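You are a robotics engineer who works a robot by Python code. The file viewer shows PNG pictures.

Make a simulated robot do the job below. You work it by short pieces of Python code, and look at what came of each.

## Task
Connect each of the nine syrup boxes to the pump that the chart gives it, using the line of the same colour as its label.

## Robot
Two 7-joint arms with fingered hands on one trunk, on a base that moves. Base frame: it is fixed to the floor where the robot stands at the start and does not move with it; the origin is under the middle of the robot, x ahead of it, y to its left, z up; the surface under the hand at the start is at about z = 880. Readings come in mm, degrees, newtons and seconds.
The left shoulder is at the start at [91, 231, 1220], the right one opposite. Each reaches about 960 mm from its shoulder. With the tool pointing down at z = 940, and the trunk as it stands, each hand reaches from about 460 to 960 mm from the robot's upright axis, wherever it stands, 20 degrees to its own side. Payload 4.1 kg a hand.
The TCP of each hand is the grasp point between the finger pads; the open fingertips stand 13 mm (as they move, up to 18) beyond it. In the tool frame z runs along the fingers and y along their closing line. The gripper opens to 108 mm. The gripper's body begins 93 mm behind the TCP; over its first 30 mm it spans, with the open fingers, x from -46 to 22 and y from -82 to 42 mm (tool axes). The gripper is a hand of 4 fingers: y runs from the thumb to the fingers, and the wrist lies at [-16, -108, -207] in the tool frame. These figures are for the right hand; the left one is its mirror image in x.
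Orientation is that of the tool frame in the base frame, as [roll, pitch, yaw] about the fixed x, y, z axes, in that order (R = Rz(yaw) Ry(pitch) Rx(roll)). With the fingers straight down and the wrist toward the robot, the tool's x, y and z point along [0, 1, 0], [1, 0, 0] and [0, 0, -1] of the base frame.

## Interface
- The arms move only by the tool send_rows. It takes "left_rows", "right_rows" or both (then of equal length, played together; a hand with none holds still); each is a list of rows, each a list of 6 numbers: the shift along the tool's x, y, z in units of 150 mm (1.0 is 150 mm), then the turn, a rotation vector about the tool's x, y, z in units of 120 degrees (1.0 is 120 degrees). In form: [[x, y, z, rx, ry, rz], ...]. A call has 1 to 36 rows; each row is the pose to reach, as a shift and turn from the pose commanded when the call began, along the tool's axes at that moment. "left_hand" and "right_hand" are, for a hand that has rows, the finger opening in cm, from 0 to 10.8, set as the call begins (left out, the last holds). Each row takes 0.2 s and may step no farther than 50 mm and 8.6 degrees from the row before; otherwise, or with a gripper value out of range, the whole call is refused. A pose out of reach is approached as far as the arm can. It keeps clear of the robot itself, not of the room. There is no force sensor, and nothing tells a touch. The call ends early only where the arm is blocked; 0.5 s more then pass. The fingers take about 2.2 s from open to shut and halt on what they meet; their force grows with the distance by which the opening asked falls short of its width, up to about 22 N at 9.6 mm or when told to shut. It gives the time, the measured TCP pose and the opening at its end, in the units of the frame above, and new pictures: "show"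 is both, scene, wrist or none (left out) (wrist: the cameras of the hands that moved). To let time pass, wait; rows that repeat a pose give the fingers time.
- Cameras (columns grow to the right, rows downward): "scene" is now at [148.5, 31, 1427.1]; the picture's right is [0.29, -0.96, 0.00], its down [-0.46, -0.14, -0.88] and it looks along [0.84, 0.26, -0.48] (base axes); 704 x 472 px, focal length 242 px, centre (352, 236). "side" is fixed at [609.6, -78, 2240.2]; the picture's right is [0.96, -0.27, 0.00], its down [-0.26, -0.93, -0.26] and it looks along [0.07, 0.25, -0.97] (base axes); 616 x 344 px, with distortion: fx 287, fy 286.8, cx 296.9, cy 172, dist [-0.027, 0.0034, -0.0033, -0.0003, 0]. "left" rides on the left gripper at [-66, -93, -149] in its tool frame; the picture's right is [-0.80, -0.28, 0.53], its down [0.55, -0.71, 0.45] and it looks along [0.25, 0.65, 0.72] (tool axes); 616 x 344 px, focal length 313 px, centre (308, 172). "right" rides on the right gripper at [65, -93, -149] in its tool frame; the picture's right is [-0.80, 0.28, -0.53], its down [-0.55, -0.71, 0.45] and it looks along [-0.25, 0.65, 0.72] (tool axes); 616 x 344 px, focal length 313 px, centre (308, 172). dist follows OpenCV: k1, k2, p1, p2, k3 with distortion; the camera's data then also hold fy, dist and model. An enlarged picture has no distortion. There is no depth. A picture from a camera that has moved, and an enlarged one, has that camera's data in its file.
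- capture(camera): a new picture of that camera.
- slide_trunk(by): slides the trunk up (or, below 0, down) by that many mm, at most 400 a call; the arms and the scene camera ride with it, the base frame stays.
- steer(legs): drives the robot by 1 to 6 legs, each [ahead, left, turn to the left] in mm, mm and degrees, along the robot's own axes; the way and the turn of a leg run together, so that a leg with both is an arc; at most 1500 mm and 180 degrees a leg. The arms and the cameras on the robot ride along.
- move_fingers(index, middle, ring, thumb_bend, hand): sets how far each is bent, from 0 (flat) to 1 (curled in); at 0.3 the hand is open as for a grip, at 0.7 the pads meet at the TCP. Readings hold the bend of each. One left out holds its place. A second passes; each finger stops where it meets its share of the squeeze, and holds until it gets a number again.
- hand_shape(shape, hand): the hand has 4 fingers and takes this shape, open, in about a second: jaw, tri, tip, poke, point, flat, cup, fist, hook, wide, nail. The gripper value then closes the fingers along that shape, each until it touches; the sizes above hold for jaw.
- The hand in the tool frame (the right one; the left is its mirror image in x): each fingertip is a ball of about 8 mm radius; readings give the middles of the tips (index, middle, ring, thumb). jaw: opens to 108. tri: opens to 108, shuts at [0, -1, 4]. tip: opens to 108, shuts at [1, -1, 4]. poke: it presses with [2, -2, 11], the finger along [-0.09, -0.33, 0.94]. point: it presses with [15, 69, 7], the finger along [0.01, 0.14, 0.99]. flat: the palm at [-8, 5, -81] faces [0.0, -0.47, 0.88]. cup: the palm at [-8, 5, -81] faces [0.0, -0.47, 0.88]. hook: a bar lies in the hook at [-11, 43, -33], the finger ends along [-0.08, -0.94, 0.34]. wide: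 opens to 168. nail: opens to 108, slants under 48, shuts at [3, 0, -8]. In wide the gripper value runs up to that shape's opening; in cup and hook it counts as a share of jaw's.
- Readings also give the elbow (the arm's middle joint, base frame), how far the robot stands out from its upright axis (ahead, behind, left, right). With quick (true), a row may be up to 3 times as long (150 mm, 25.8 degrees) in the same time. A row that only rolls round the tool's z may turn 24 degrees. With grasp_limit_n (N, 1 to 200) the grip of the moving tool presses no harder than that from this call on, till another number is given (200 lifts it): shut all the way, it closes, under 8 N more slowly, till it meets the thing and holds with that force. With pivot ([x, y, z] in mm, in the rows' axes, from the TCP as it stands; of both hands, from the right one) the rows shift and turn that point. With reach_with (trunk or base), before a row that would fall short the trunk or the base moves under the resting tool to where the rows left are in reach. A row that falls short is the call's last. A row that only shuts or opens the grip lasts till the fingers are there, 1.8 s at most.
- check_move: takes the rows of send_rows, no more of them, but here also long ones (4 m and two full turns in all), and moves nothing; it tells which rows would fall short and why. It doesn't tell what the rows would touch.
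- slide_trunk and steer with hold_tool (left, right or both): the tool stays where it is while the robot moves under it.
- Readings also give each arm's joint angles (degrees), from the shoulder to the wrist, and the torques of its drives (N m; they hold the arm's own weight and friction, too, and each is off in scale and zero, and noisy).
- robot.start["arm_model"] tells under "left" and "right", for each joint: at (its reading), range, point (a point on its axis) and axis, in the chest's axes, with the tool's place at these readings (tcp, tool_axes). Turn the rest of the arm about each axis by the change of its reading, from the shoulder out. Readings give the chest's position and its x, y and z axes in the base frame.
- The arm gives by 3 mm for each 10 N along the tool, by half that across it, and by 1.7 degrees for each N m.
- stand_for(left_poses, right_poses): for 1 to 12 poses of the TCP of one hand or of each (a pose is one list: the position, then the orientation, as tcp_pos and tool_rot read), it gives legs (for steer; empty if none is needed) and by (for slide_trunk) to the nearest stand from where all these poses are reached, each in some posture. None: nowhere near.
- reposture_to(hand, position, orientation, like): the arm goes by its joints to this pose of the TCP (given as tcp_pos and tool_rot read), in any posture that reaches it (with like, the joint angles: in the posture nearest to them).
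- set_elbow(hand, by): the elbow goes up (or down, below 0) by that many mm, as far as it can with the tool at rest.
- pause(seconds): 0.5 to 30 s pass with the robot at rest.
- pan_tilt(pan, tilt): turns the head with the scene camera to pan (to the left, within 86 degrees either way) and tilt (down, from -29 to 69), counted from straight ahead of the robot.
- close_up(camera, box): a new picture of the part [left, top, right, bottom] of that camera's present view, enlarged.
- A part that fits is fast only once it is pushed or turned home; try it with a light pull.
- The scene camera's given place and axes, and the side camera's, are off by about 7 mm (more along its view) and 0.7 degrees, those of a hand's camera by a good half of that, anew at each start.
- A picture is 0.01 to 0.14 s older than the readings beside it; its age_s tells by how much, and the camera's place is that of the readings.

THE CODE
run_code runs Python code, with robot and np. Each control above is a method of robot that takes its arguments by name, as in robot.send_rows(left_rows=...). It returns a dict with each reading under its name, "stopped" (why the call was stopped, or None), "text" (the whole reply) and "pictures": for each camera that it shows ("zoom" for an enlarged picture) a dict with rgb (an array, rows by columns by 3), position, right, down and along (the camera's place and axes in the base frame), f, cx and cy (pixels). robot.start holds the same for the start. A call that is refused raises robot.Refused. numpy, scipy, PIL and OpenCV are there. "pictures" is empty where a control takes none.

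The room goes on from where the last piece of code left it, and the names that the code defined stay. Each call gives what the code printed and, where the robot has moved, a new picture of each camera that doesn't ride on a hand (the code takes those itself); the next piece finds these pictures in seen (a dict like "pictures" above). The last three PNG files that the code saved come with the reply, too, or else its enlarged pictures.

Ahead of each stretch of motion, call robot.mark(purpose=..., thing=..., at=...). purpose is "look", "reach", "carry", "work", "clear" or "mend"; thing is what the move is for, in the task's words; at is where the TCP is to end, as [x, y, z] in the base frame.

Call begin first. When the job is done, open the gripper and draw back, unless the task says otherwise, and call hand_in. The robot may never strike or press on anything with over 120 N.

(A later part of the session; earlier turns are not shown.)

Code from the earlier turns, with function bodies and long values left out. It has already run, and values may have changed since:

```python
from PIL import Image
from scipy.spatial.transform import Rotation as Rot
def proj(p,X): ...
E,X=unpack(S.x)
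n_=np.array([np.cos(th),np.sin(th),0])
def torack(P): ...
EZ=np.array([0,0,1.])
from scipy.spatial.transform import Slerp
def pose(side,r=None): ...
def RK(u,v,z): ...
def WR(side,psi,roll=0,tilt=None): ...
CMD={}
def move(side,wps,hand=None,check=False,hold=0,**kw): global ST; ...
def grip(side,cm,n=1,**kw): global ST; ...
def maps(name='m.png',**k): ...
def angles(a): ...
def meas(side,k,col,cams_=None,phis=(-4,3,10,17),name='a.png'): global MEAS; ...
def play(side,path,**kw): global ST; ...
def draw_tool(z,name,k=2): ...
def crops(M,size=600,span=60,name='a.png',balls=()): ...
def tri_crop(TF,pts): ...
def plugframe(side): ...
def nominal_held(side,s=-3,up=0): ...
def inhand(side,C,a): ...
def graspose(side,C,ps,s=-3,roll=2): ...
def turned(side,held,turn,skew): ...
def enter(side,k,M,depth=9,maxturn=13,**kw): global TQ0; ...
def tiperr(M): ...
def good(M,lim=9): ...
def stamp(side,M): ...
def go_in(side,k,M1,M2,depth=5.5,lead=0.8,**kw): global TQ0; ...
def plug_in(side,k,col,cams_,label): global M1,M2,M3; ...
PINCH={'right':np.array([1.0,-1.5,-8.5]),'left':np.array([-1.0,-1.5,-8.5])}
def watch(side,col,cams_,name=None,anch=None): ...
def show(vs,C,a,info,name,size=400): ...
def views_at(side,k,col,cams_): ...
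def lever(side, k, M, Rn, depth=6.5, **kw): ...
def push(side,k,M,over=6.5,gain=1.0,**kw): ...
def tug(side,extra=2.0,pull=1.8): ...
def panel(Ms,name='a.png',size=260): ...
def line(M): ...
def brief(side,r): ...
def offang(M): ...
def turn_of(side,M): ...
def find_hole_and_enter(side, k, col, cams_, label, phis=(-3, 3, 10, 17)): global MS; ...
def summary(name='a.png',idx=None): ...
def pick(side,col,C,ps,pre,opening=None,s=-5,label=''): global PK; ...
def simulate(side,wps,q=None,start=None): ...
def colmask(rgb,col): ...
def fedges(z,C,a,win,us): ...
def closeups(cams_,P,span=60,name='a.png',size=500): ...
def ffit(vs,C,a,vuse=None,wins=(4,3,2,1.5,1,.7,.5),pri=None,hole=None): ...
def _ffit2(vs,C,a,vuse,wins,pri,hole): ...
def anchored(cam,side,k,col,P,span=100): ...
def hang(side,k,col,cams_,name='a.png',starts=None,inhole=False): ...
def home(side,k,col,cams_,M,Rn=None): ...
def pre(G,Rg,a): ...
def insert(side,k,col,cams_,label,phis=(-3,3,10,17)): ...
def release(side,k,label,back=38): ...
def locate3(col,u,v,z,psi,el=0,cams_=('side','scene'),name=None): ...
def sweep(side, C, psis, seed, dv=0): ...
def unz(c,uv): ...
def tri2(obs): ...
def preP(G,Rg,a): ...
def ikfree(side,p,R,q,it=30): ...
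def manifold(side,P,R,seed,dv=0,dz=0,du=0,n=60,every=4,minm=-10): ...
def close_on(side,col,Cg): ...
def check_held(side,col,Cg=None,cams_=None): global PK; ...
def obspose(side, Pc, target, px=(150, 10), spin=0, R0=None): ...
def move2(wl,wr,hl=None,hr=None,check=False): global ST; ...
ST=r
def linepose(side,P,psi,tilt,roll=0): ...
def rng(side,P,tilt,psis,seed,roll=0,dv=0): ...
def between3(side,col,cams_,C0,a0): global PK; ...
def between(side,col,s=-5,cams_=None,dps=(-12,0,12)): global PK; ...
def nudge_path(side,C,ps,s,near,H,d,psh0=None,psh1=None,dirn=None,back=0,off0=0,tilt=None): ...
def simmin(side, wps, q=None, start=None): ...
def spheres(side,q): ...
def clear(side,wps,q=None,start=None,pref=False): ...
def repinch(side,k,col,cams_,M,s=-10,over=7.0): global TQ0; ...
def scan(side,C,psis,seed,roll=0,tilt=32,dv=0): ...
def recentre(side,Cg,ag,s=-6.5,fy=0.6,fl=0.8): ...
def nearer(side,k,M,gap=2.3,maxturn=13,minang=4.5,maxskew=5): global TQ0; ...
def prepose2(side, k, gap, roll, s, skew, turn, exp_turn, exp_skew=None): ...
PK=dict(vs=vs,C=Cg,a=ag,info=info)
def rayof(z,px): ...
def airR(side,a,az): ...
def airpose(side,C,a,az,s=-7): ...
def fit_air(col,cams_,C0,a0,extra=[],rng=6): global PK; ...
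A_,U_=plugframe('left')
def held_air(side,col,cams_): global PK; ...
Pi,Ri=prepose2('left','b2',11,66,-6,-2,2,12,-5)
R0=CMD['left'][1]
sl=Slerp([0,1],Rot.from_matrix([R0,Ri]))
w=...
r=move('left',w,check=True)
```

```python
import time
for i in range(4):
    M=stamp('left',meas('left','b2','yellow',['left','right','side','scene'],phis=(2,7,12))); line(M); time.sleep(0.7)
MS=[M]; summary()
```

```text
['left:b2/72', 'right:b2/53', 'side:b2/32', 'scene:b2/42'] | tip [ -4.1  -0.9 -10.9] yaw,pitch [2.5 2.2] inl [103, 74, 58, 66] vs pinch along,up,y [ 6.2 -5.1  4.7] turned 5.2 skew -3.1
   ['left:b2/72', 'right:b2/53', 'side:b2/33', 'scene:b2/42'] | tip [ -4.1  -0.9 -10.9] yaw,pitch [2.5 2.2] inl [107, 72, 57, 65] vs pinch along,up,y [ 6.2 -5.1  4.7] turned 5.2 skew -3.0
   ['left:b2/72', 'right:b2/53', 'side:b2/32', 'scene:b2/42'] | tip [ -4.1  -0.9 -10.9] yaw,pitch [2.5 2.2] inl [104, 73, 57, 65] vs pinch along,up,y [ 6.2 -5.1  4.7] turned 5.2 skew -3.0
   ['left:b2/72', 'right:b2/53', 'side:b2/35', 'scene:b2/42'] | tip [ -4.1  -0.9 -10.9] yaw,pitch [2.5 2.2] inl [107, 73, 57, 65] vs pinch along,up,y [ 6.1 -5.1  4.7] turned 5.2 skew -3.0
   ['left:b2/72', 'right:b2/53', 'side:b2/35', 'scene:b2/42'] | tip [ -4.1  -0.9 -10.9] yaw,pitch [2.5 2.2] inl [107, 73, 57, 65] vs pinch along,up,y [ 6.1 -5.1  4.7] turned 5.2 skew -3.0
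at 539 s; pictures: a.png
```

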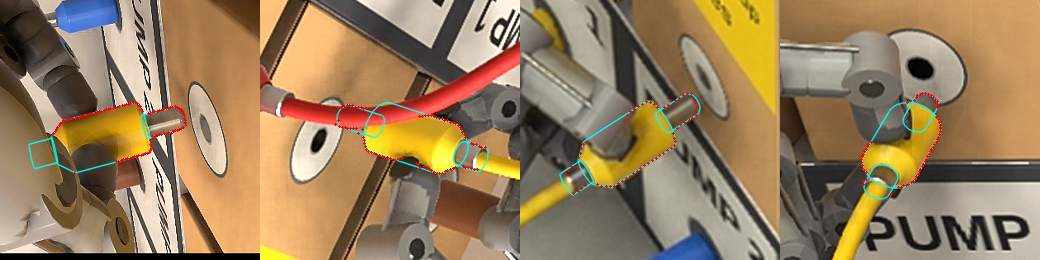

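```python
M=insert('left','b2','yellow',['left','right','side','scene'],'yellow line to the lemon box',phis=(2,7,12))
```

```text
left t 539.7 at [ 888.5  374.4 1055.9] lag [ 0.   0.9 -1.1] open 9.1 q [64, 72, -58, 71, -72, 64, -56] 
   tips [[-2.9, 12.7, -6.8], [-1.3, -13.8, -9.7]] force [-0.1  0.3  0.1]
left t 541.0 at [ 895.9  375.2 1055.1] lag [-1.6  2.2 -1.8] open 8.4 q [64, 71, -58, 69, -72, 65, -57] 
   tips [[-9.8, 11.8, -7.3], [-1.5, -13.1, -8.6]] force [ 1.7 -2.3  0.2]
left t 542.9 at [ 908.8  375.  1058.2] lag [-3.3  1.8 -1.4] open 9.0 q [66, 69, -58, 65, -72, 66, -58] 
   tips [[-3.9, 12.0, -7.2], [-1.5, -13.1, -8.6]] force [13.5 -4.3  1.4]
left t 544.0 at [ 908.4  374.9 1058.2] lag [ 2.5  1.6 -1.4] open 8.9 q [66, 69, -58, 66, -72, 66, -58] 
   tips [[-3.9, 12.0, -7.2], [-1.5, -13.1, -8.6]] force [-2.4 -6.1  1.1]
   ['left:b2/72', 'right:b2/53', 'side:b2/35', 'scene:b2/42'] | tip [ -4.1  -0.9 -11. ] yaw,pitch [2.4 2.2] inl [103, 72, 58, 64] vs pinch along,up,y [ 6.2 -5.1  4.7] turned 5.1 skew -3.0
   ['left:b2/66', 'right:b2/46', 'side:b2/33', 'scene:b2/44'] | tip [-2.9  0.1 -0. ] yaw,pitch [3.1 2.4] inl [103, 96, 60, 66] vs pinch along,up,y [ 7.3 -4.5  2.2] turned 5.8 skew -3.0
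   ['left:b2/64', 'right loose', 'side:b2/34', 'scene loose'] | tip [ 5.8 -0.4 -0.1] yaw,pitch [0.4 5.6] inl [59, 71, 47, 44] vs pinch along,up,y [ 8.8 -4.7  2.9] turned 4.5 skew -7.2
   ['left:b2/53', 'right loose', 'side:b2/37', 'scene loose'] | tip [13.2  0.5  0.3] yaw,pitch [2.2 1. ] inl [44, 64, 46, 52] vs pinch along,up,y [ 3.1 -4.9  3.6] turned 4.6 skew -2.2
   ['left:b2/53', 'right loose', 'side:b2/36', 'scene loose'] | tip [13.5  0.3  0.2] yaw,pitch [1.6 0.7] inl [51, 60, 46, 51] vs pinch along,up,y [ 3.8 -4.6  3.6] turned 3.7 skew -2.3
SEATED
at 544 s; pictures: scene, side, a.png
```

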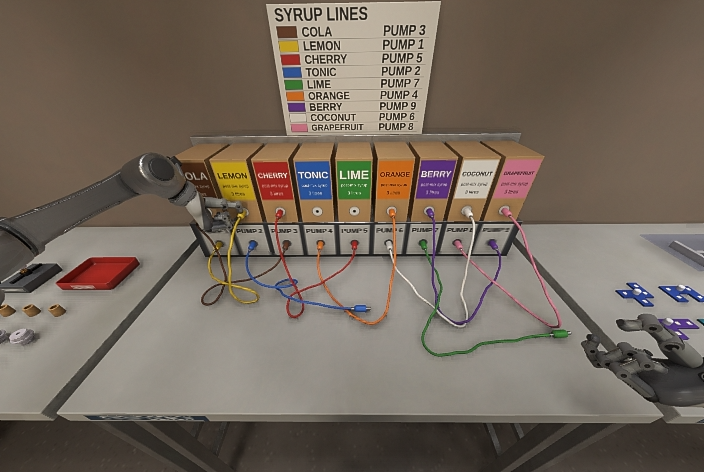

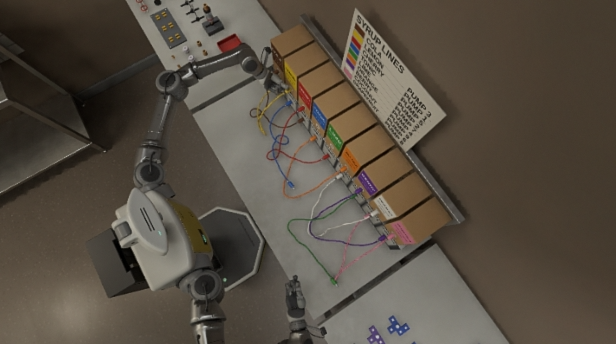

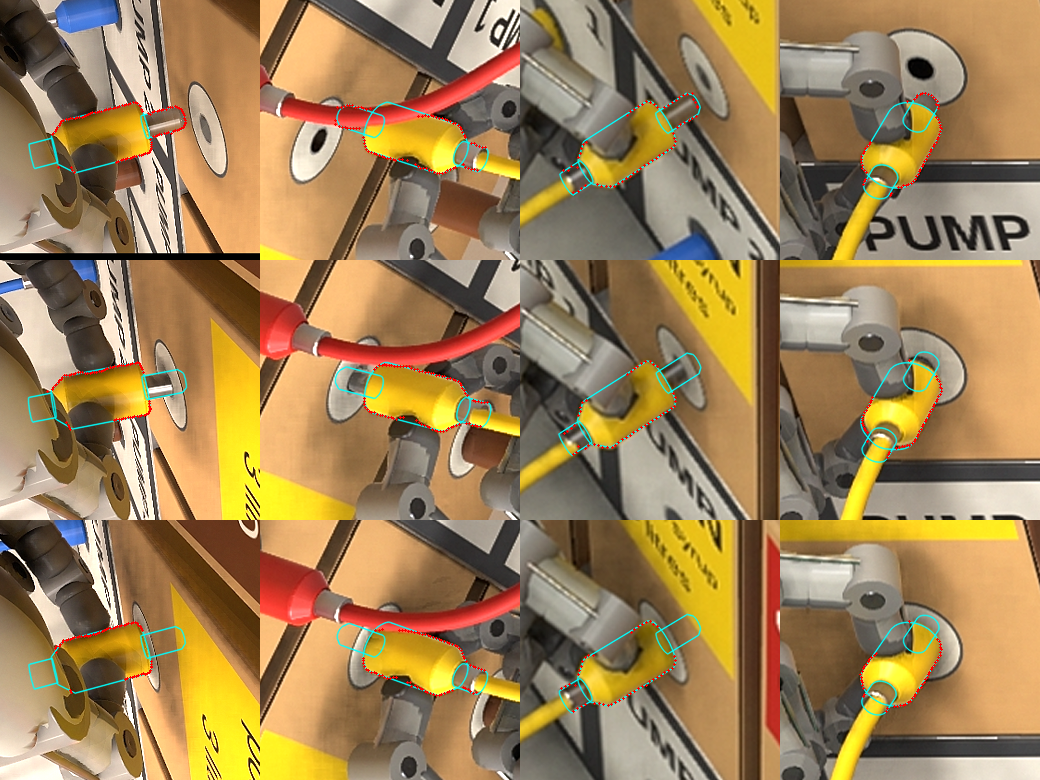

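```python
closeups(['left','right','side'],X['b2']-n_*8,45,'a.png',450)
for i in range(2):
    M=hang('left','b2','yellow',['left','side'],starts=[(0,0,d) for d in(12,14)],inhole=True); line(M)
```

```text
['left:b2/54', 'side:b2/34'] | tip [13.4  0.3 -0.1] yaw,pitch [ 1.3 -0.4] inl [53, 46] vs pinch along,up,y [ 3.7 -4.4  3.4] turned 3.1 skew -1.3
   ['left:b2/54', 'side:b2/34'] | tip [13.4  0.3 -0.1] yaw,pitch [ 1.4 -0.5] inl [52, 45] vs pinch along,up,y [ 3.7 -4.5  3.4] turned 3.1 skew -1.2
at 544 s; pictures: a.png
```

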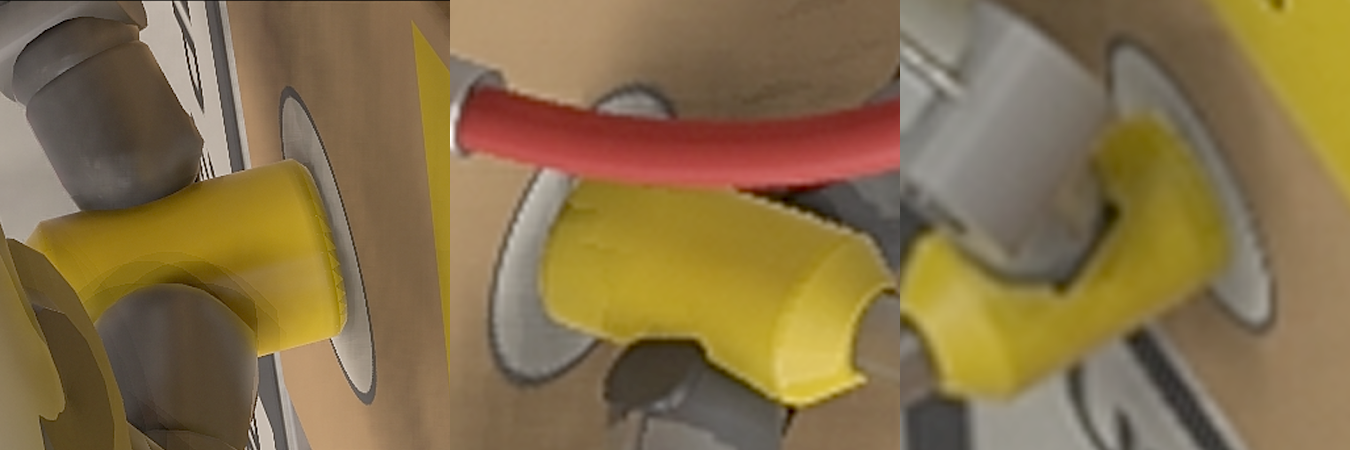

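```python
release('left','b2','yellow line at the lemon box')
for cams_ in (['left','side'],['left','right','side','scene']):
    M=hang('left','b2','yellow',cams_,starts=[(0,0,d) for d in(12,14)],inhole=True); line(M)
closeups(['left','right','side'],X['b2']-n_*12,60,'a.png',450)
maps()
```

```text
left t 545.6 at [ 907.6  373.  1059.8] lag [ 1.6 -0.2  0.2] open 29.8 q [66, 69, -58, 67, -72, 66, -58] 
   tips [-0.7, 22.7, -7.3] [-0.3, -23.7, -8.6]
left t 546.5 at [ 886.6  403.  1074.1] lag [-0.3  0.1  0.5] open 29.7 q [64, 74, -56, 68, -70, 67, -60] 
   ['left:b2/57', 'side:b2/37'] | tip [13.4  0.3  0.2] yaw,pitch [1.1 0.7] inl [94, 56] vs pinch along,up,y [ 26.7 -35.9   6. ] turned 3.2 skew -2.3
   ['left:b2/57', 'right loose', 'side:b2/35', 'scene:b2/57'] | tip [13.5  0.3  0.4] yaw,pitch [1.2 1.4] inl [97, 68, 57, 67] vs pinch along,up,y [ 26.7 -36.    6.1] turned 3.6 skew -2.9
at 547 s; pictures: scene, side, a.png, m.png
```

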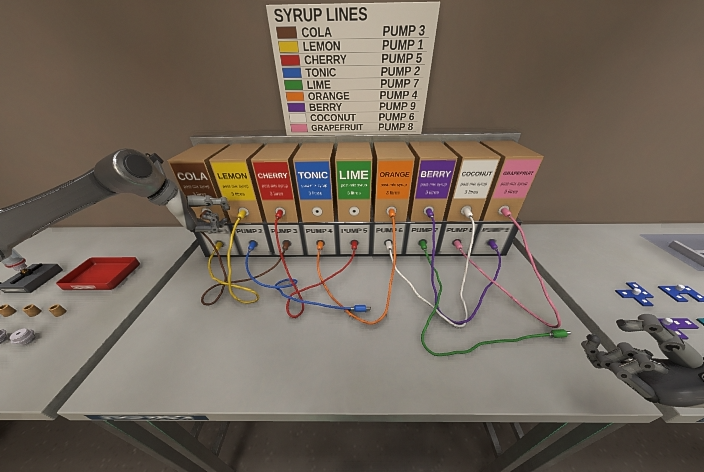

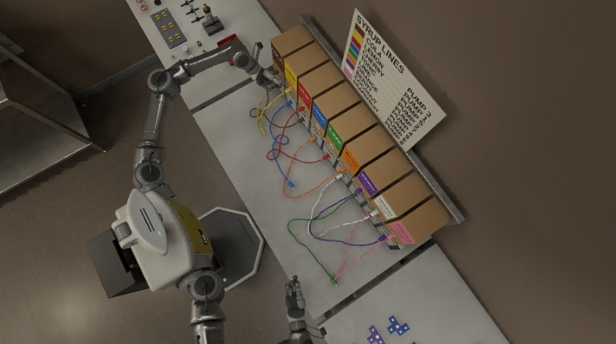

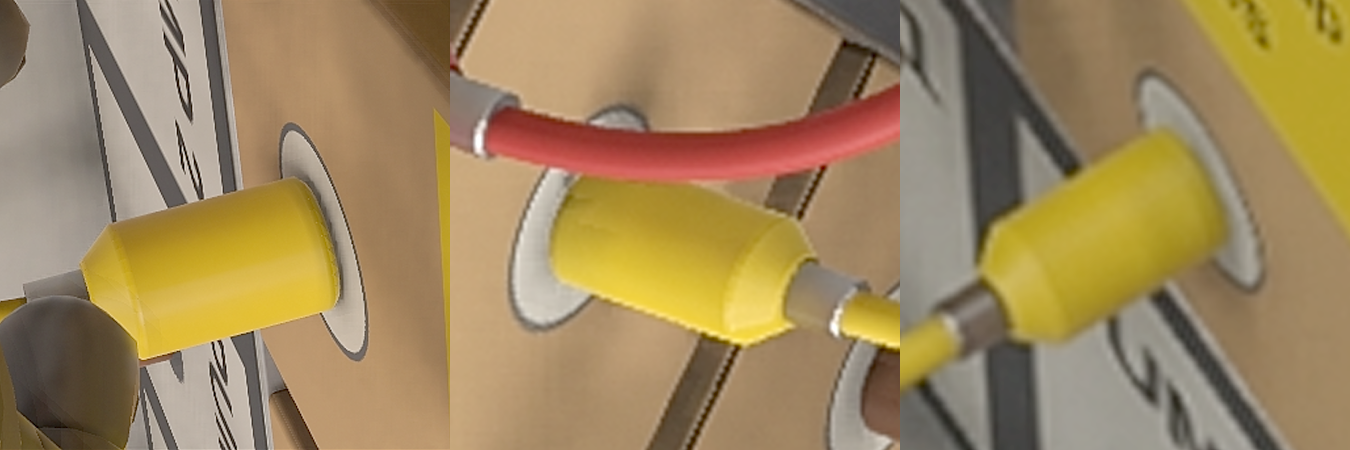

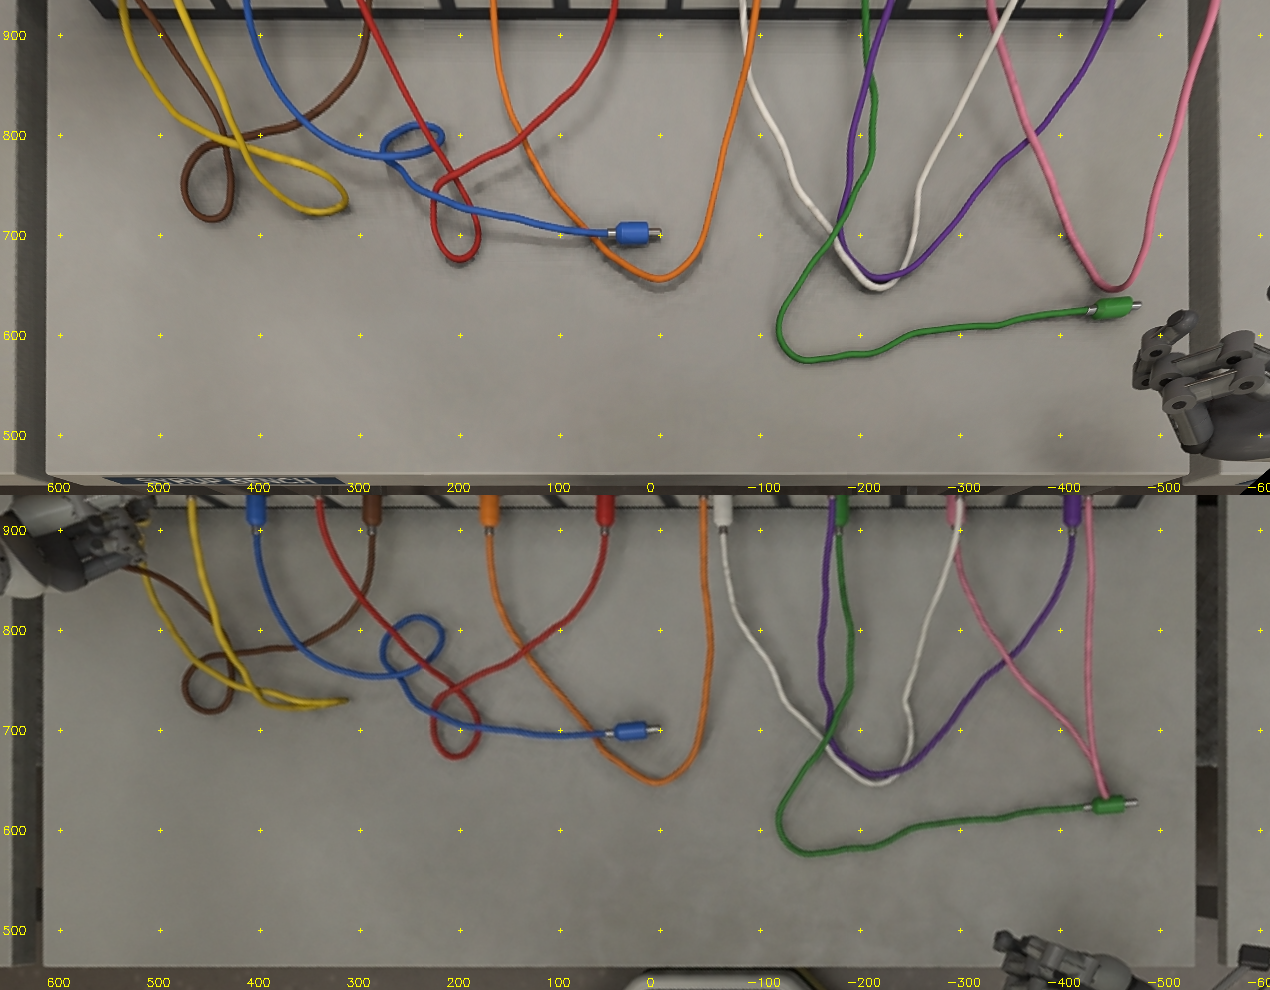

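```python
COL={'b1':'brown','p3':'brown','b2':'yellow','p1':'yellow','b3':'red','p5':'red','b4':'blue','p2':'blue','b5':'green','p7':'green','b6':'orange','p4':'orange','b7':'purple','p9':'purple','b8':'white','p6':'white','b9':'pink','p8':'pink'}
for cam in ('left','right'):
    z=robot.capture(camera=cam)['pictures'][cam]; print(cam,{k:tuple(proj(z,X[k]).round().astype(int).tolist()) for k in sorted(X) if (X[k]-z['position'])@z['along']>0})
z=robot.capture(camera='left')['pictures']['left']; Image.fromarray(z['rgb']).resize((1232,688)).save('b.png')
```

```text
left {'b1': (345, 63), 'b2': (362, 234), 'b3': (374, 344), 'b4': (382, 421), 'b5': (388, 477), 'b6': (392, 520), 'b7': (396, 554), 'b8': (399, 581), 'b9': (401, 604), 'blue1': (313, 516), 'blue2': (286, 526), 'brown1': (13, 7), 'brown2': (-92, 24), 'green1': (93, 384), 'green2': (61, 389), 'orange1': (339, 481), 'orange2': (336, 496), 'p1': (301, 54), 'p2': (319, 169), 'p3': (333, 255), 'p4': (343, 321), 'p5': (352, 374), 'p6': (359, 417), 'p7': (364, 453), 'p8': (369, 484), 'p9': (373, 510), 'pink1': (225, 244), 'pink2': (242, 271), 'purple1': (176, 342), 'purple2': (157, 361), 'red1': (222, 95), 'red2': (217, 149), 'white1': (302, 454), 'white2': (315, 467), 'yellow1': (172, 493), 'yellow2': (147, 486)}
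right {'b1': (200, 202), 'b2': (186, 195), 'b3': (169, 186), 'b4': (146, 175), 'b5': (115, 159), 'b6': (72, 137), 'b7': (3, 103), 'b8': (-116, 42), 'b9': (-383, -94), 'blue1': (-196, -502), 'blue2': (-75, -492), 'brown1': (284, 183), 'brown2': (305, 190), 'green1': (316, 151), 'green2': (333, 158), 'orange1': (-44, -178), 'orange2': (-133, -305), 'p1': (215, 169), 'p2': (204, 159), 'p3': (189, 146), 'p4': (170, 129), 'p5': (145, 107), 'p6': (110, 75), 'p7': (56, 27), 'p8': (-34, -54), 'p9': (-218, -220), 'pink1': (239, 147), 'pink2': (231, 139), 'purple1': (266, 139), 'purple2': (278, 140), 'red1': (240, 161), 'red2': (242, 158), 'white1': (129, -6), 'white2': (80, -57), 'yellow1': (315, 57), 'yellow2': (335, 86)}
at 547 s; pictures: b.png
```

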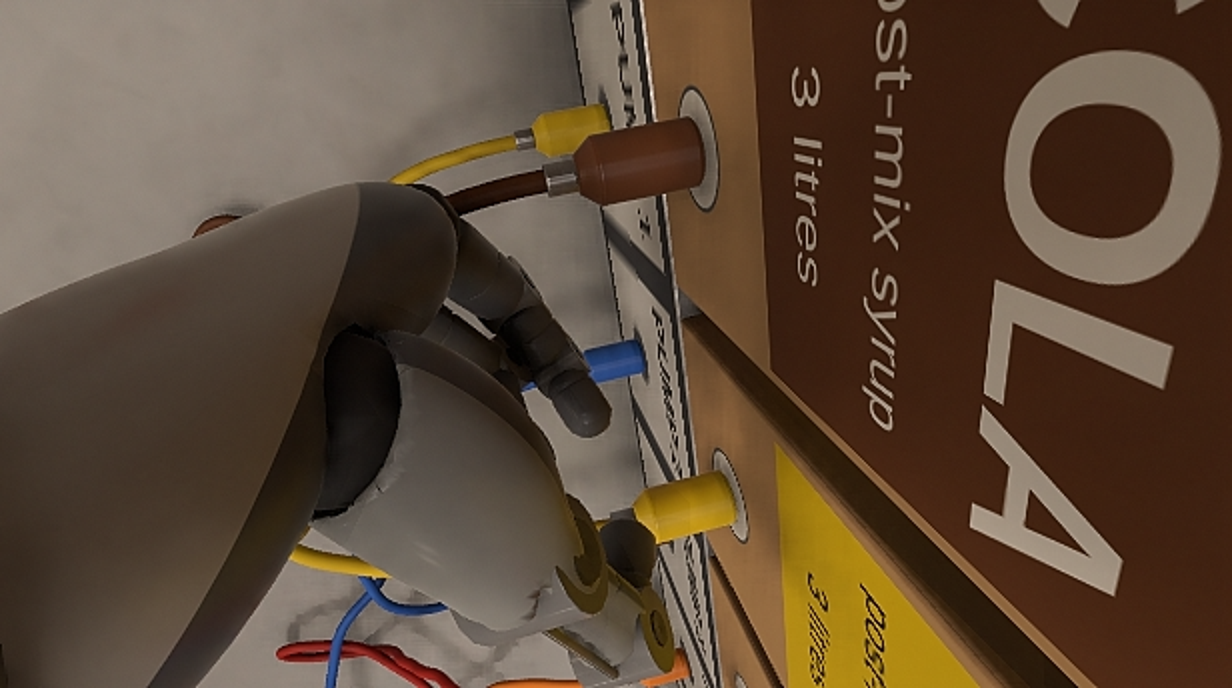

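```python
for k in ('b1','b2'):
    M=hang('left',k,COL[k],['left','side'],starts=[(0,0,d) for d in(12,14)],inhole=True); line(M)
T=[]
for k in ('b1','b2'):
    closeups(['left'],X[k]-n_*6,36,'t.png',600); T.append(np.array(Image.open('t.png')))
Image.fromarray(np.hstack(T)).save('a.png')
```

```text
['left:b1/55', 'side:b1/32'] | tip [13.4  0.3  0. ] yaw,pitch [1.2 0.2] inl [108, 50] vs pinch along,up,y [24.8 66.4 51.4] turned 3.1 skew -1.7
   ['left:b2/57', 'side:b2/37'] | tip [13.4  0.3  0.2] yaw,pitch [1.1 0.9] inl [96, 56] vs pinch along,up,y [ 26.7 -35.9   6. ] turned 3.3 skew -2.4
at 547 s; pictures: t.png, a.png
```

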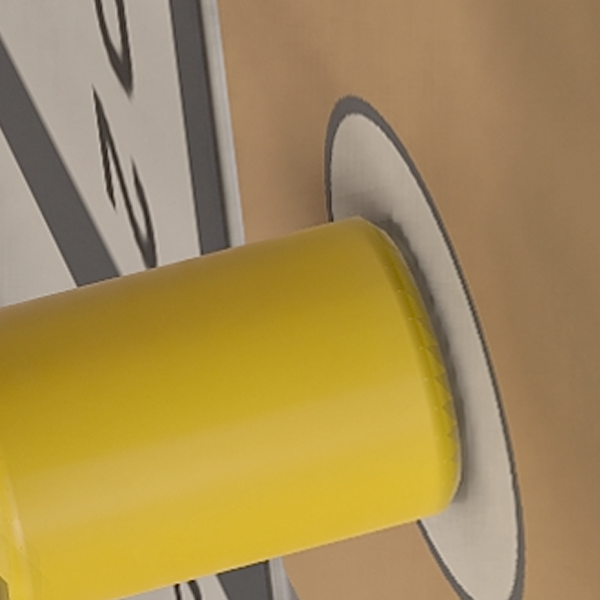

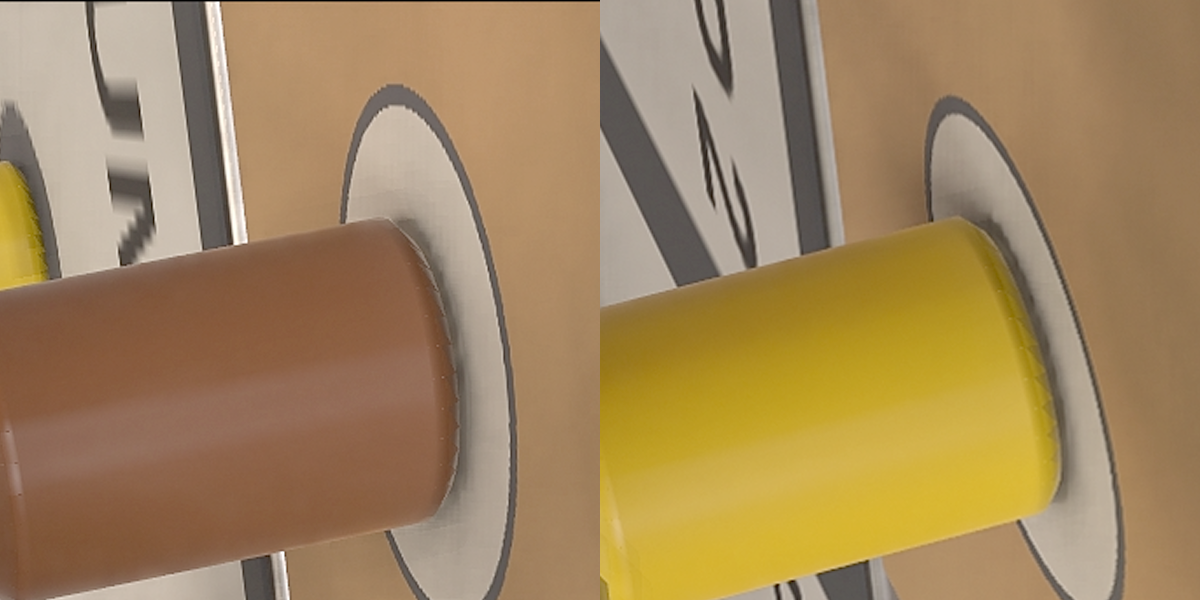

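```python
C3,a3=locate3('blue',699,28,889,-84,-6); psA=angles(a3)[0]
nd=nudge_path('right',C3,psA,-6,'index',14,17,off0=5,tilt=29); nd[-1]=(nd[-1][0]+EZ*1.5,nd[-1][1],nd[-1][2])
R0=CMD['right'][1]; sl=Slerp([0,1],Rot.from_matrix([R0,nd[0][1]])); print('turn',np.degrees(Rot.from_matrix(R0.T@nd[0][1]).magnitude()), ST['right_joint angles'])
wr=[(RK(560,-120,1120),sl(0.5).as_matrix(),45),(nd[0][0]+EZ*110-n_*25,sl(0.95).as_matrix(),40)]+nd
q=clear('right',wr,pref=True); clear('right',wr); move('right',wr,check=True)
Pi,Ri=X['b4']-n_*45,WR('right',0,68)
wc=[(nd[-1][0]+EZ*70,nd[-1][1],25),(RK(720,70,1080),WR('right',-35,40),40),(Pi-n_*50+EZ*15,Ri,38),(Pi,Ri,20)]
clear('right',wc,q=q,start=nd[-1][:2],pref=True)
for Pc in (RK(600,540,1220),RK(650,560,1180)):
  for sp in (-30,0,30):
    Po,Ro=obspose('left',Pc,(X['b4']+X['b5'])/2-EZ*30,px=(120,20),spin=sp)
    wl=[(CMD['left'][0]-n_*60+EZ*45,CMD['left'][1],30),(Po,Ro,40)]
    print(torack(Pc).round(),sp,torack(Po).round(),round(np.degrees(Rot.from_matrix(Ro.T@CMD['left'][1]).magnitude())),end=' '); clear('left',wl,pref=True)
```

```text
blue [698.6  28.3 889.5] [-84.1  -6.3] inliers [71, 134]
turn 142.71951150807837 [73.8, 126.2, -127.2, 127.6, 10.0, 57.4, -132.1]
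margin 0 q [-66, 147, 54, 78, -38, 83, 55] | rack clearance,row,part (133, 25, 0) | table (124, 0, 9)
margin -88 q [-95, 235, -98, 24, 91, 125, 11] | rack clearance,row,part (41, 21, 0) | table (39, 28, 9)
29 right hand would fall short: row 24, 25, 26, 27 (row 24: joint 3, 6 at its end (1 is at the shoulder); short by 6.0 mm and 1.0 degrees; another posture of the arm reaches the last pose; with reach_with the robot looks for a place from which the rows are in reach)
right fingertips at the last pose, as now bent (base frame): [[651.0, 231.0, 889.0], [665.0, 269.0, 922.0], [661.0, 289.0, 921.0], [693.0, 250.0, 890.0]]
margin 0 q [-66, 147, 69, 86, -76, 29, 5] | rack clearance,row,part (60, 19, 9) | table (237, 0, 9)
[ 600.  540. 1220.] -30 [ 637.  359. 1187.] 46 margin 14 q [37, 122, -63, 130, 21, 36, -102] | rack clearance,row,part (35, 0, 7) | table (177, 0, 9)
[ 600.  540. 1220.] 0 [ 628.  369. 1148.] 35 margin 15 q [34, 120, -66, 129, 21, 34, -137] | rack clearance,row,part (35, 0, 7) | table (178, 0, 9)
[ 600.  540. 1220.] 30 [ 636.  390. 1113.] 46 margin 2 q [26, 116, -61, 123, 22, 33, -170] | rack clearance,row,part (35, 0, 7) | table (173, 9, 9)
[ 650.  560. 1180.] -30 [ 672.  375. 1162.] 49 margin 26 q [10, 111, -36, 118, 17, 44, -99] | rack clearance,row,part (36, 0, 7) | table (178, 0, 9)
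[ 650.  560. 1180.] 0 [ 663.  382. 1122.] 40 margin 33 q [-7, 100, -17, 111, -1, 42, -117] | rack clearance,row,part (35, 0, 7) | table (159, 8, 9)
[ 650.  560. 1180.] 30 [ 672.  400. 1085.] 49 margin 44 q [-1, 83, -11, 99, -28, 49, -127] | rack clearance,row,part (36, 0, 7) | table (138, 9, 9)
at 547 s; pictures: scene, side, 2609_zoom.png, 2611_zoom.png
```

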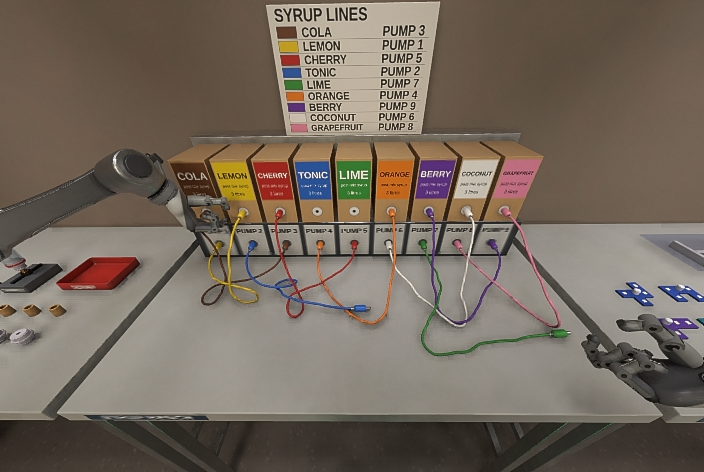

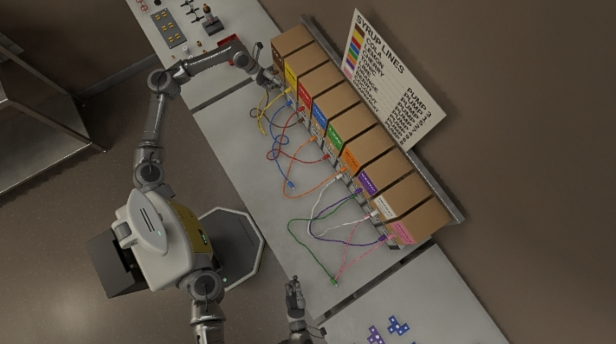

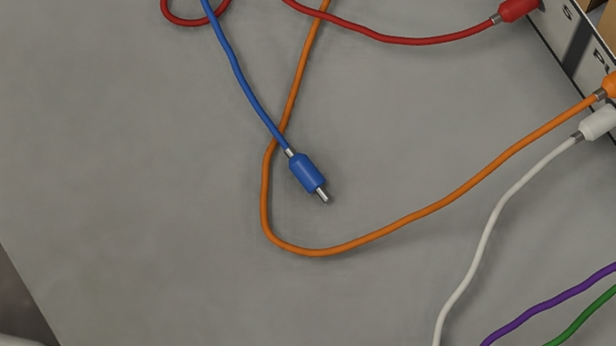

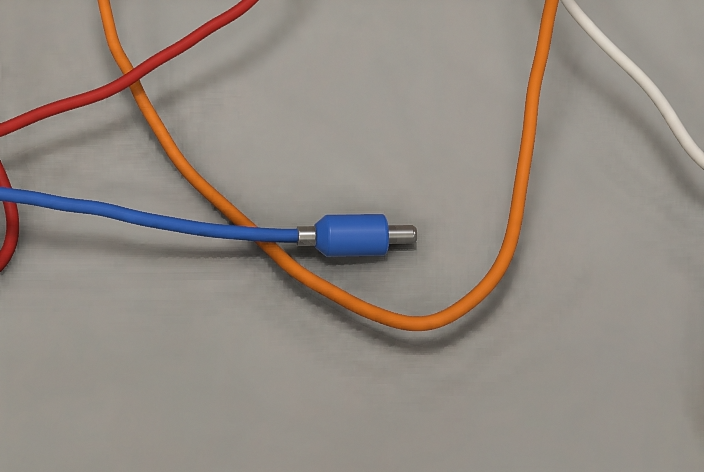

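```python
nd=nudge_path('left',C3,psA,-6,'thumb',12,11,off0=4,tilt=26); nd[-1]=(nd[-1][0]+EZ*1.5,nd[-1][1],nd[-1][2])
R0=CMD['left'][1]; sl=Slerp([0,1],Rot.from_matrix([R0,nd[0][1]])); print('turn',np.degrees(Rot.from_matrix(R0.T@nd[0][1]).magnitude()))
wl=[(CMD['left'][0]-n_*65+EZ*55,R0,35),(RK(700,150,1130),sl(0.7).as_matrix(),46),(nd[0][0]+EZ*75,nd[0][1],38)]+nd
q=clear('left',wl,pref=True); r=move('left',wl,check=True)
Pi,Ri=X['b4']-n_*45,WR('left',0,66)
wc=[(nd[-1][0]+EZ*70,nd[-1][1],25),(RK(720,90,1100),WR('left',-35,40),40),(Pi-n_*50+EZ*35,Ri,38),(Pi,Ri,20)]
clear('left',wc,q=q,start=nd[-1][:2],pref=True)
for w_ in nd: print(torack(w_[0]).round(1))
```

```text
turn 102.35391591423699
margin 21 q [76, 45, -82, 113, -143, 61, -65] | rack clearance,row,part (38, 0, 7) | table (39, 23, 9)
25 every row is in reach
left fingertips at the last pose, as now bent (base frame): [[690.0, 248.0, 890.0], [654.0, 263.0, 924.0], [644.0, 281.0, 924.0], [648.0, 232.0, 890.0]]
margin 23 q [80, 60, -74, 85, -85, 53, -22] | rack clearance,row,part (39, 20, 7) | table (51, 0, 9)
[702.6  31.9 904.4]
[702.6  31.9 885.6]
[703.3  31.9 885.6]
[708.3  32.5 885. ]
[710.7  32.7 881.7]
at 547 s; pictures: scene, side
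```

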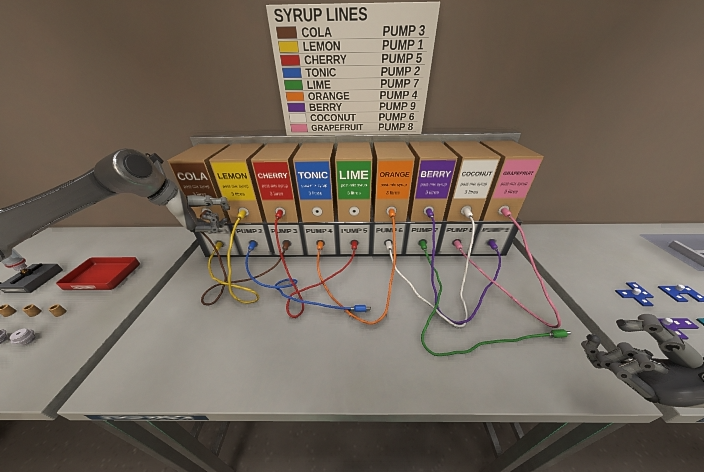

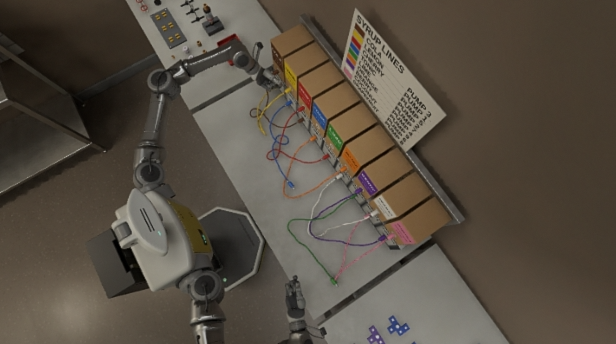

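```python
robot.mark(purpose='reach',thing='blue line, second end',at=nd[-1][0].round().tolist())
move('left',wl)
p,R=pose('left'); C0=p+R@PINCH['left']+a3*6; C0[2]=889
Cg,ag,inl=between3('left','blue',['left','side','scene'],C0,a3); panel([PK],'b.png',400)
```

```text
left t 552.6 at [710.4  33.6 881.4] lag [-0.4  0.9 -0.3] open 29.5 q [70, 45, -74, 114, -143, 65, -72] 
  between [116, 72, 86] vs pinch along,up,y [ 6.5 -0.6 -3.8] turned 0.9 skew 1.3 [705.5  29.5 888.3] [-82.8  -5.3]
at 553 s; pictures: scene, side, b.png
```

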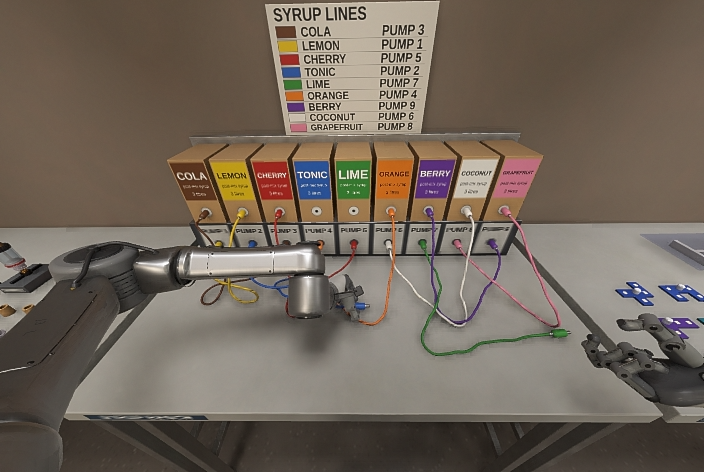

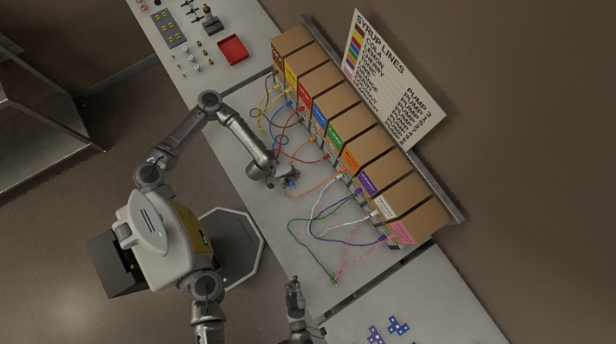

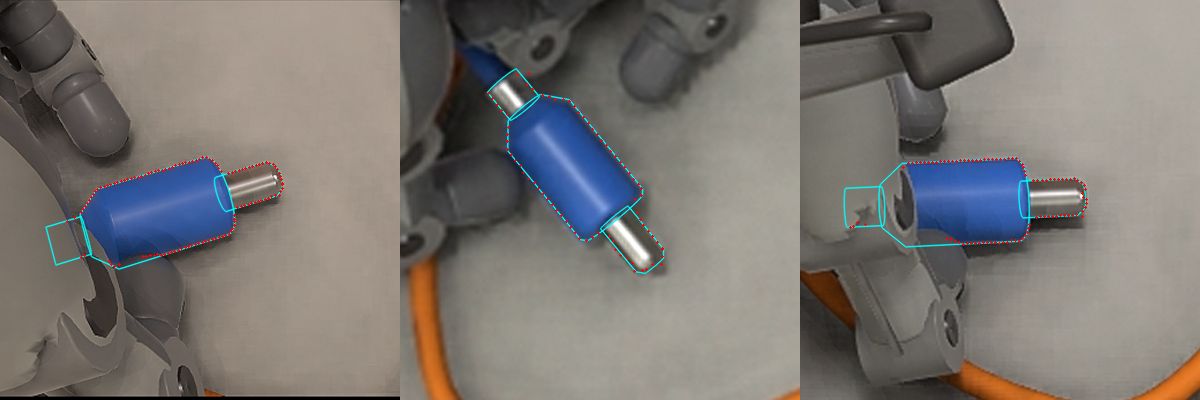

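```python
r=grip('left',0.0,n=5)
p,R=pose('left'); Cg,ag,inl=between3('left','blue',['left','side','scene'],Cg+R[:,1]*4,ag); panel([PK],'b.png',400)
ct=R.T@(Cg-p)-PINCH['left']; s_=-(ct@A_)
if r['left_opening']>11.5 and abs(ct@U_)<3.5:
    Pi,Ri=prepose2('left','b4',10,66,s_,-2,1,8,-5)
    p0,R0=CMD['left']
    wc=[(p0+EZ*70,R0,25),(RK(725,95,1090),WR('left',-35,40),40),(Pi-n_*55+EZ*35,Ri,38),(Pi,Ri,18)]
    clear('left',wc,pref=True); r=move('left',wc,check=True)
    if 'every row' in r['text']:
        robot.mark(purpose='carry',thing='blue line to the tonic box',at=Pi.round().tolist())
        move('left',wc)
        for i in range(2):
            M=stamp('left',meas('left','b4','blue',['left','right','side','scene'],phis=(-10,-3,3,10,17,24))); line(M); time.sleep(1.0)
        MS=[M]; summary(); maps()
```

```text
left t 554.9 at [710.3  33.6 881.3] lag [-0.5  0.9 -0.4] open 11.8 q [70, 45, -74, 114, -143, 65, -72] 
   tips [-4.6, 14.1, -6.8] [0.1, -13.2, -8.6]
  between [111, 71, 94] vs pinch along,up,y [7.9 1.2 1.8] turned 1.5 skew -4.9 [711.1  28.5 889.7] [-88.9  -4.7]
margin 23 q [81, 58, -74, 83, -84, 55, -22] | rack clearance,row,part (31, 21, 7) | table (51, 0, 9)
22 every row is in reach
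left fingertips at the last pose, as now bent (base frame): [[798.0, 406.0, 1044.0], [751.0, 423.0, 1077.0], [733.0, 414.0, 1078.0], [798.0, 394.0, 1068.0]]
left t 560.0 at [ 881.1  144.3 1053.7] lag [0.  0.1 1.2] open 11.9 q [67, 52, -49, 84, -98, 70, -22] 
   ['left:b4/72', 'right:b4/67', 'side:b4/32', 'scene:b5/72'] | tip [-8.5  0.7  0.3] yaw,pitch [0.7 6.4] inl [90, 114, 48, 48] vs pinch along,up,y [9.3 2.9 4.8] turned 4.2 skew -7.6
   ['left:b4/72', 'right:b4/67', 'side:b4/34', 'scene:b5/72'] | tip [-8.4  0.8  0.3] yaw,pitch [0.7 6.3] inl [85, 115, 50, 45] vs pinch along,up,y [9.3 2.9 4.8] turned 4.2 skew -7.6
   ['left:b4/72', 'right:b4/67', 'side:b4/34', 'scene:b5/72'] | tip [-8.4  0.8  0.3] yaw,pitch [0.7 6.3] inl [85, 115, 50, 45] vs pinch along,up,y [9.3 2.9 4.8] turned 4.2 skew -7.6
at 560 s; pictures: scene, side, b.png, a.png, m.png
```

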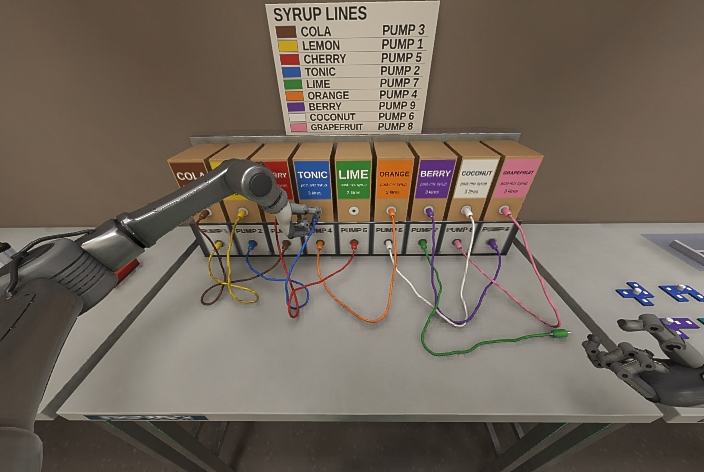

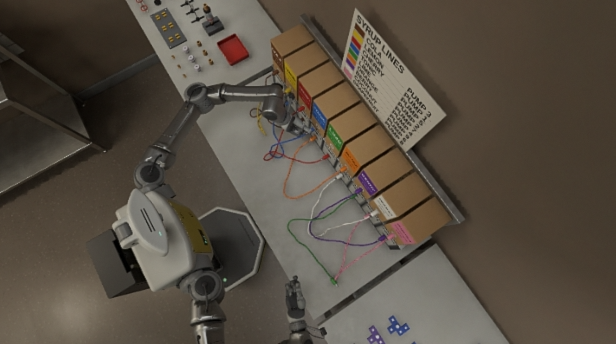

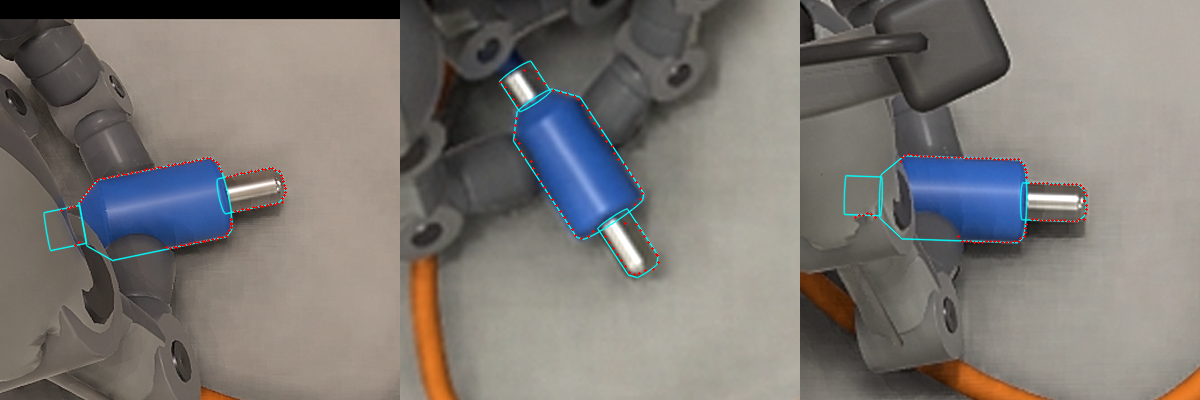

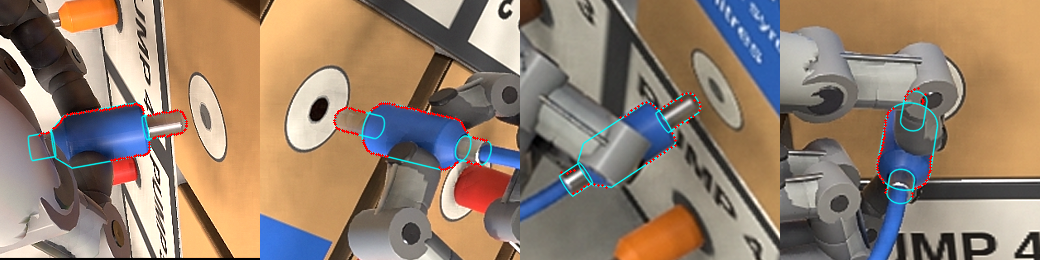

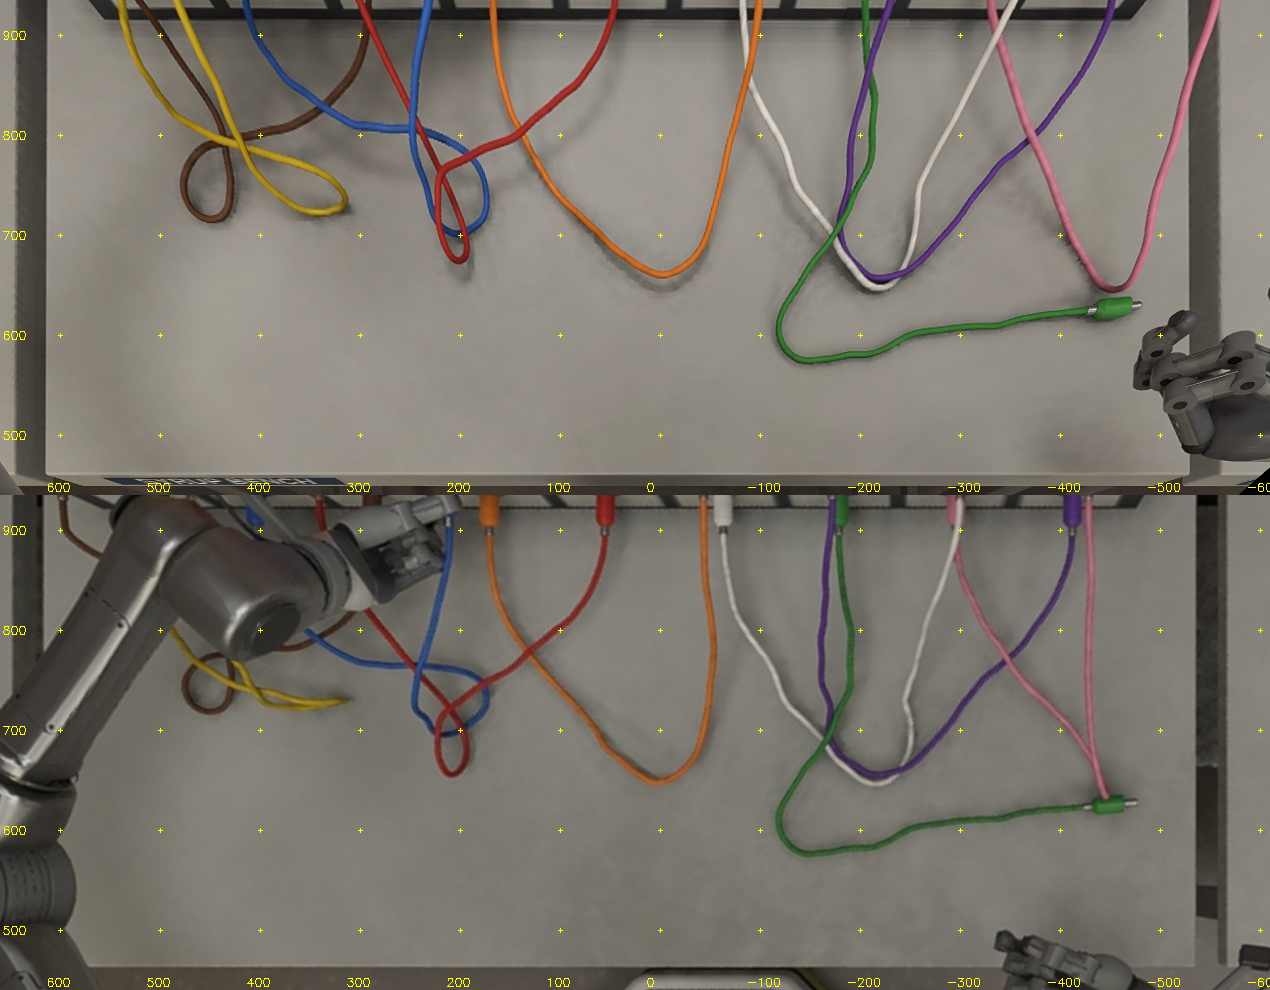

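```python
M=insert('left','b4','blue',['left','right','side','scene'],'blue line to the tonic box',phis=(0,4,9))
```

```text
left t 560.9 at [ 887.5  143.7 1053.1] lag [0.8 0.3 0.9] open 11.9 q [67, 51, -49, 82, -98, 70, -23] 
   tips [[-4.6, 14.1, -6.8], [0.1, -13.2, -8.6]] force [ 0.7 -0.   0.4]
left t 562.1 at [ 894.4  144.5 1052.4] lag [-1.3  0.2  0.3] open 12.0 q [68, 50, -49, 80, -98, 70, -24] 
   tips [[-4.6, 14.1, -6.8], [0.1, -13.2, -8.6]] force [ 6.6 -0.8 -0.7]
left t 563.9 at [ 905.4  144.5 1055.9] lag [-7.3  0.   0.3] open 12.6 q [69, 49, -49, 77, -98, 70, -26] 
   tips [[-4.8, 13.7, -7.7], [-1.9, -13.6, -10.1]] force [25.1 -1.4  1.3]
left t 565.3 at [ 903.5  145.4 1055. ] lag [ 0.9  0.9 -0.6] open 12.1 q [68, 50, -49, 78, -98, 70, -25] 
   tips [[-5.1, 13.7, -7.0], [-1.2, -12.0, -9.0]] force [-3.  -0.8  0.7]
   ['left:b4/72', 'right:b4/67', 'side:b4/38', 'scene:b5/72'] | tip [-8.4  0.8  0.3] yaw,pitch [0.7 6.3] inl [85, 115, 49, 48] vs pinch along,up,y [9.4 3.  4.8] turned 4.3 skew -7.6
   ['left:b4/66', 'right:b4/66', 'side:b4/36', 'scene:b5/72'] | tip [-3.1 -0.7  0.1] yaw,pitch [0.6 6.3] inl [88, 117, 50, 47] vs pinch along,up,y [8.3 2.3 4.2] turned 3.8 skew -7.8
   ['left:b4/65', 'right:b4/60', 'side:b4/38', 'scene:b5/72'] | tip [3.7 0.  0.5] yaw,pitch [0.5 6.9] inl [56, 87, 31, 44] vs pinch along,up,y [8.2 2.7 3.4] turned 4.2 skew -8.2
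   ['left:b4/55', 'right:b4/55', 'side:b4/37', 'scene:b5/72'] | tip [13.6 -0.1  0.5] yaw,pitch [-0.2  2.2] inl [41, 87, 32, 39] vs pinch along,up,y [6.9 2.4 4.6] turned 1.6 skew -4.6
   ['left:b4/54', 'right:b4/57', 'side:b4/37', 'scene:b5/72'] | tip [13.5 -0.   0.5] yaw,pitch [-0.   2.5] inl [51, 86, 29, 42] vs pinch along,up,y [8.7 1.9 3.3] turned 1.9 skew -4.6
SEATED
at 565 s; pictures: scene, side, a.png
```

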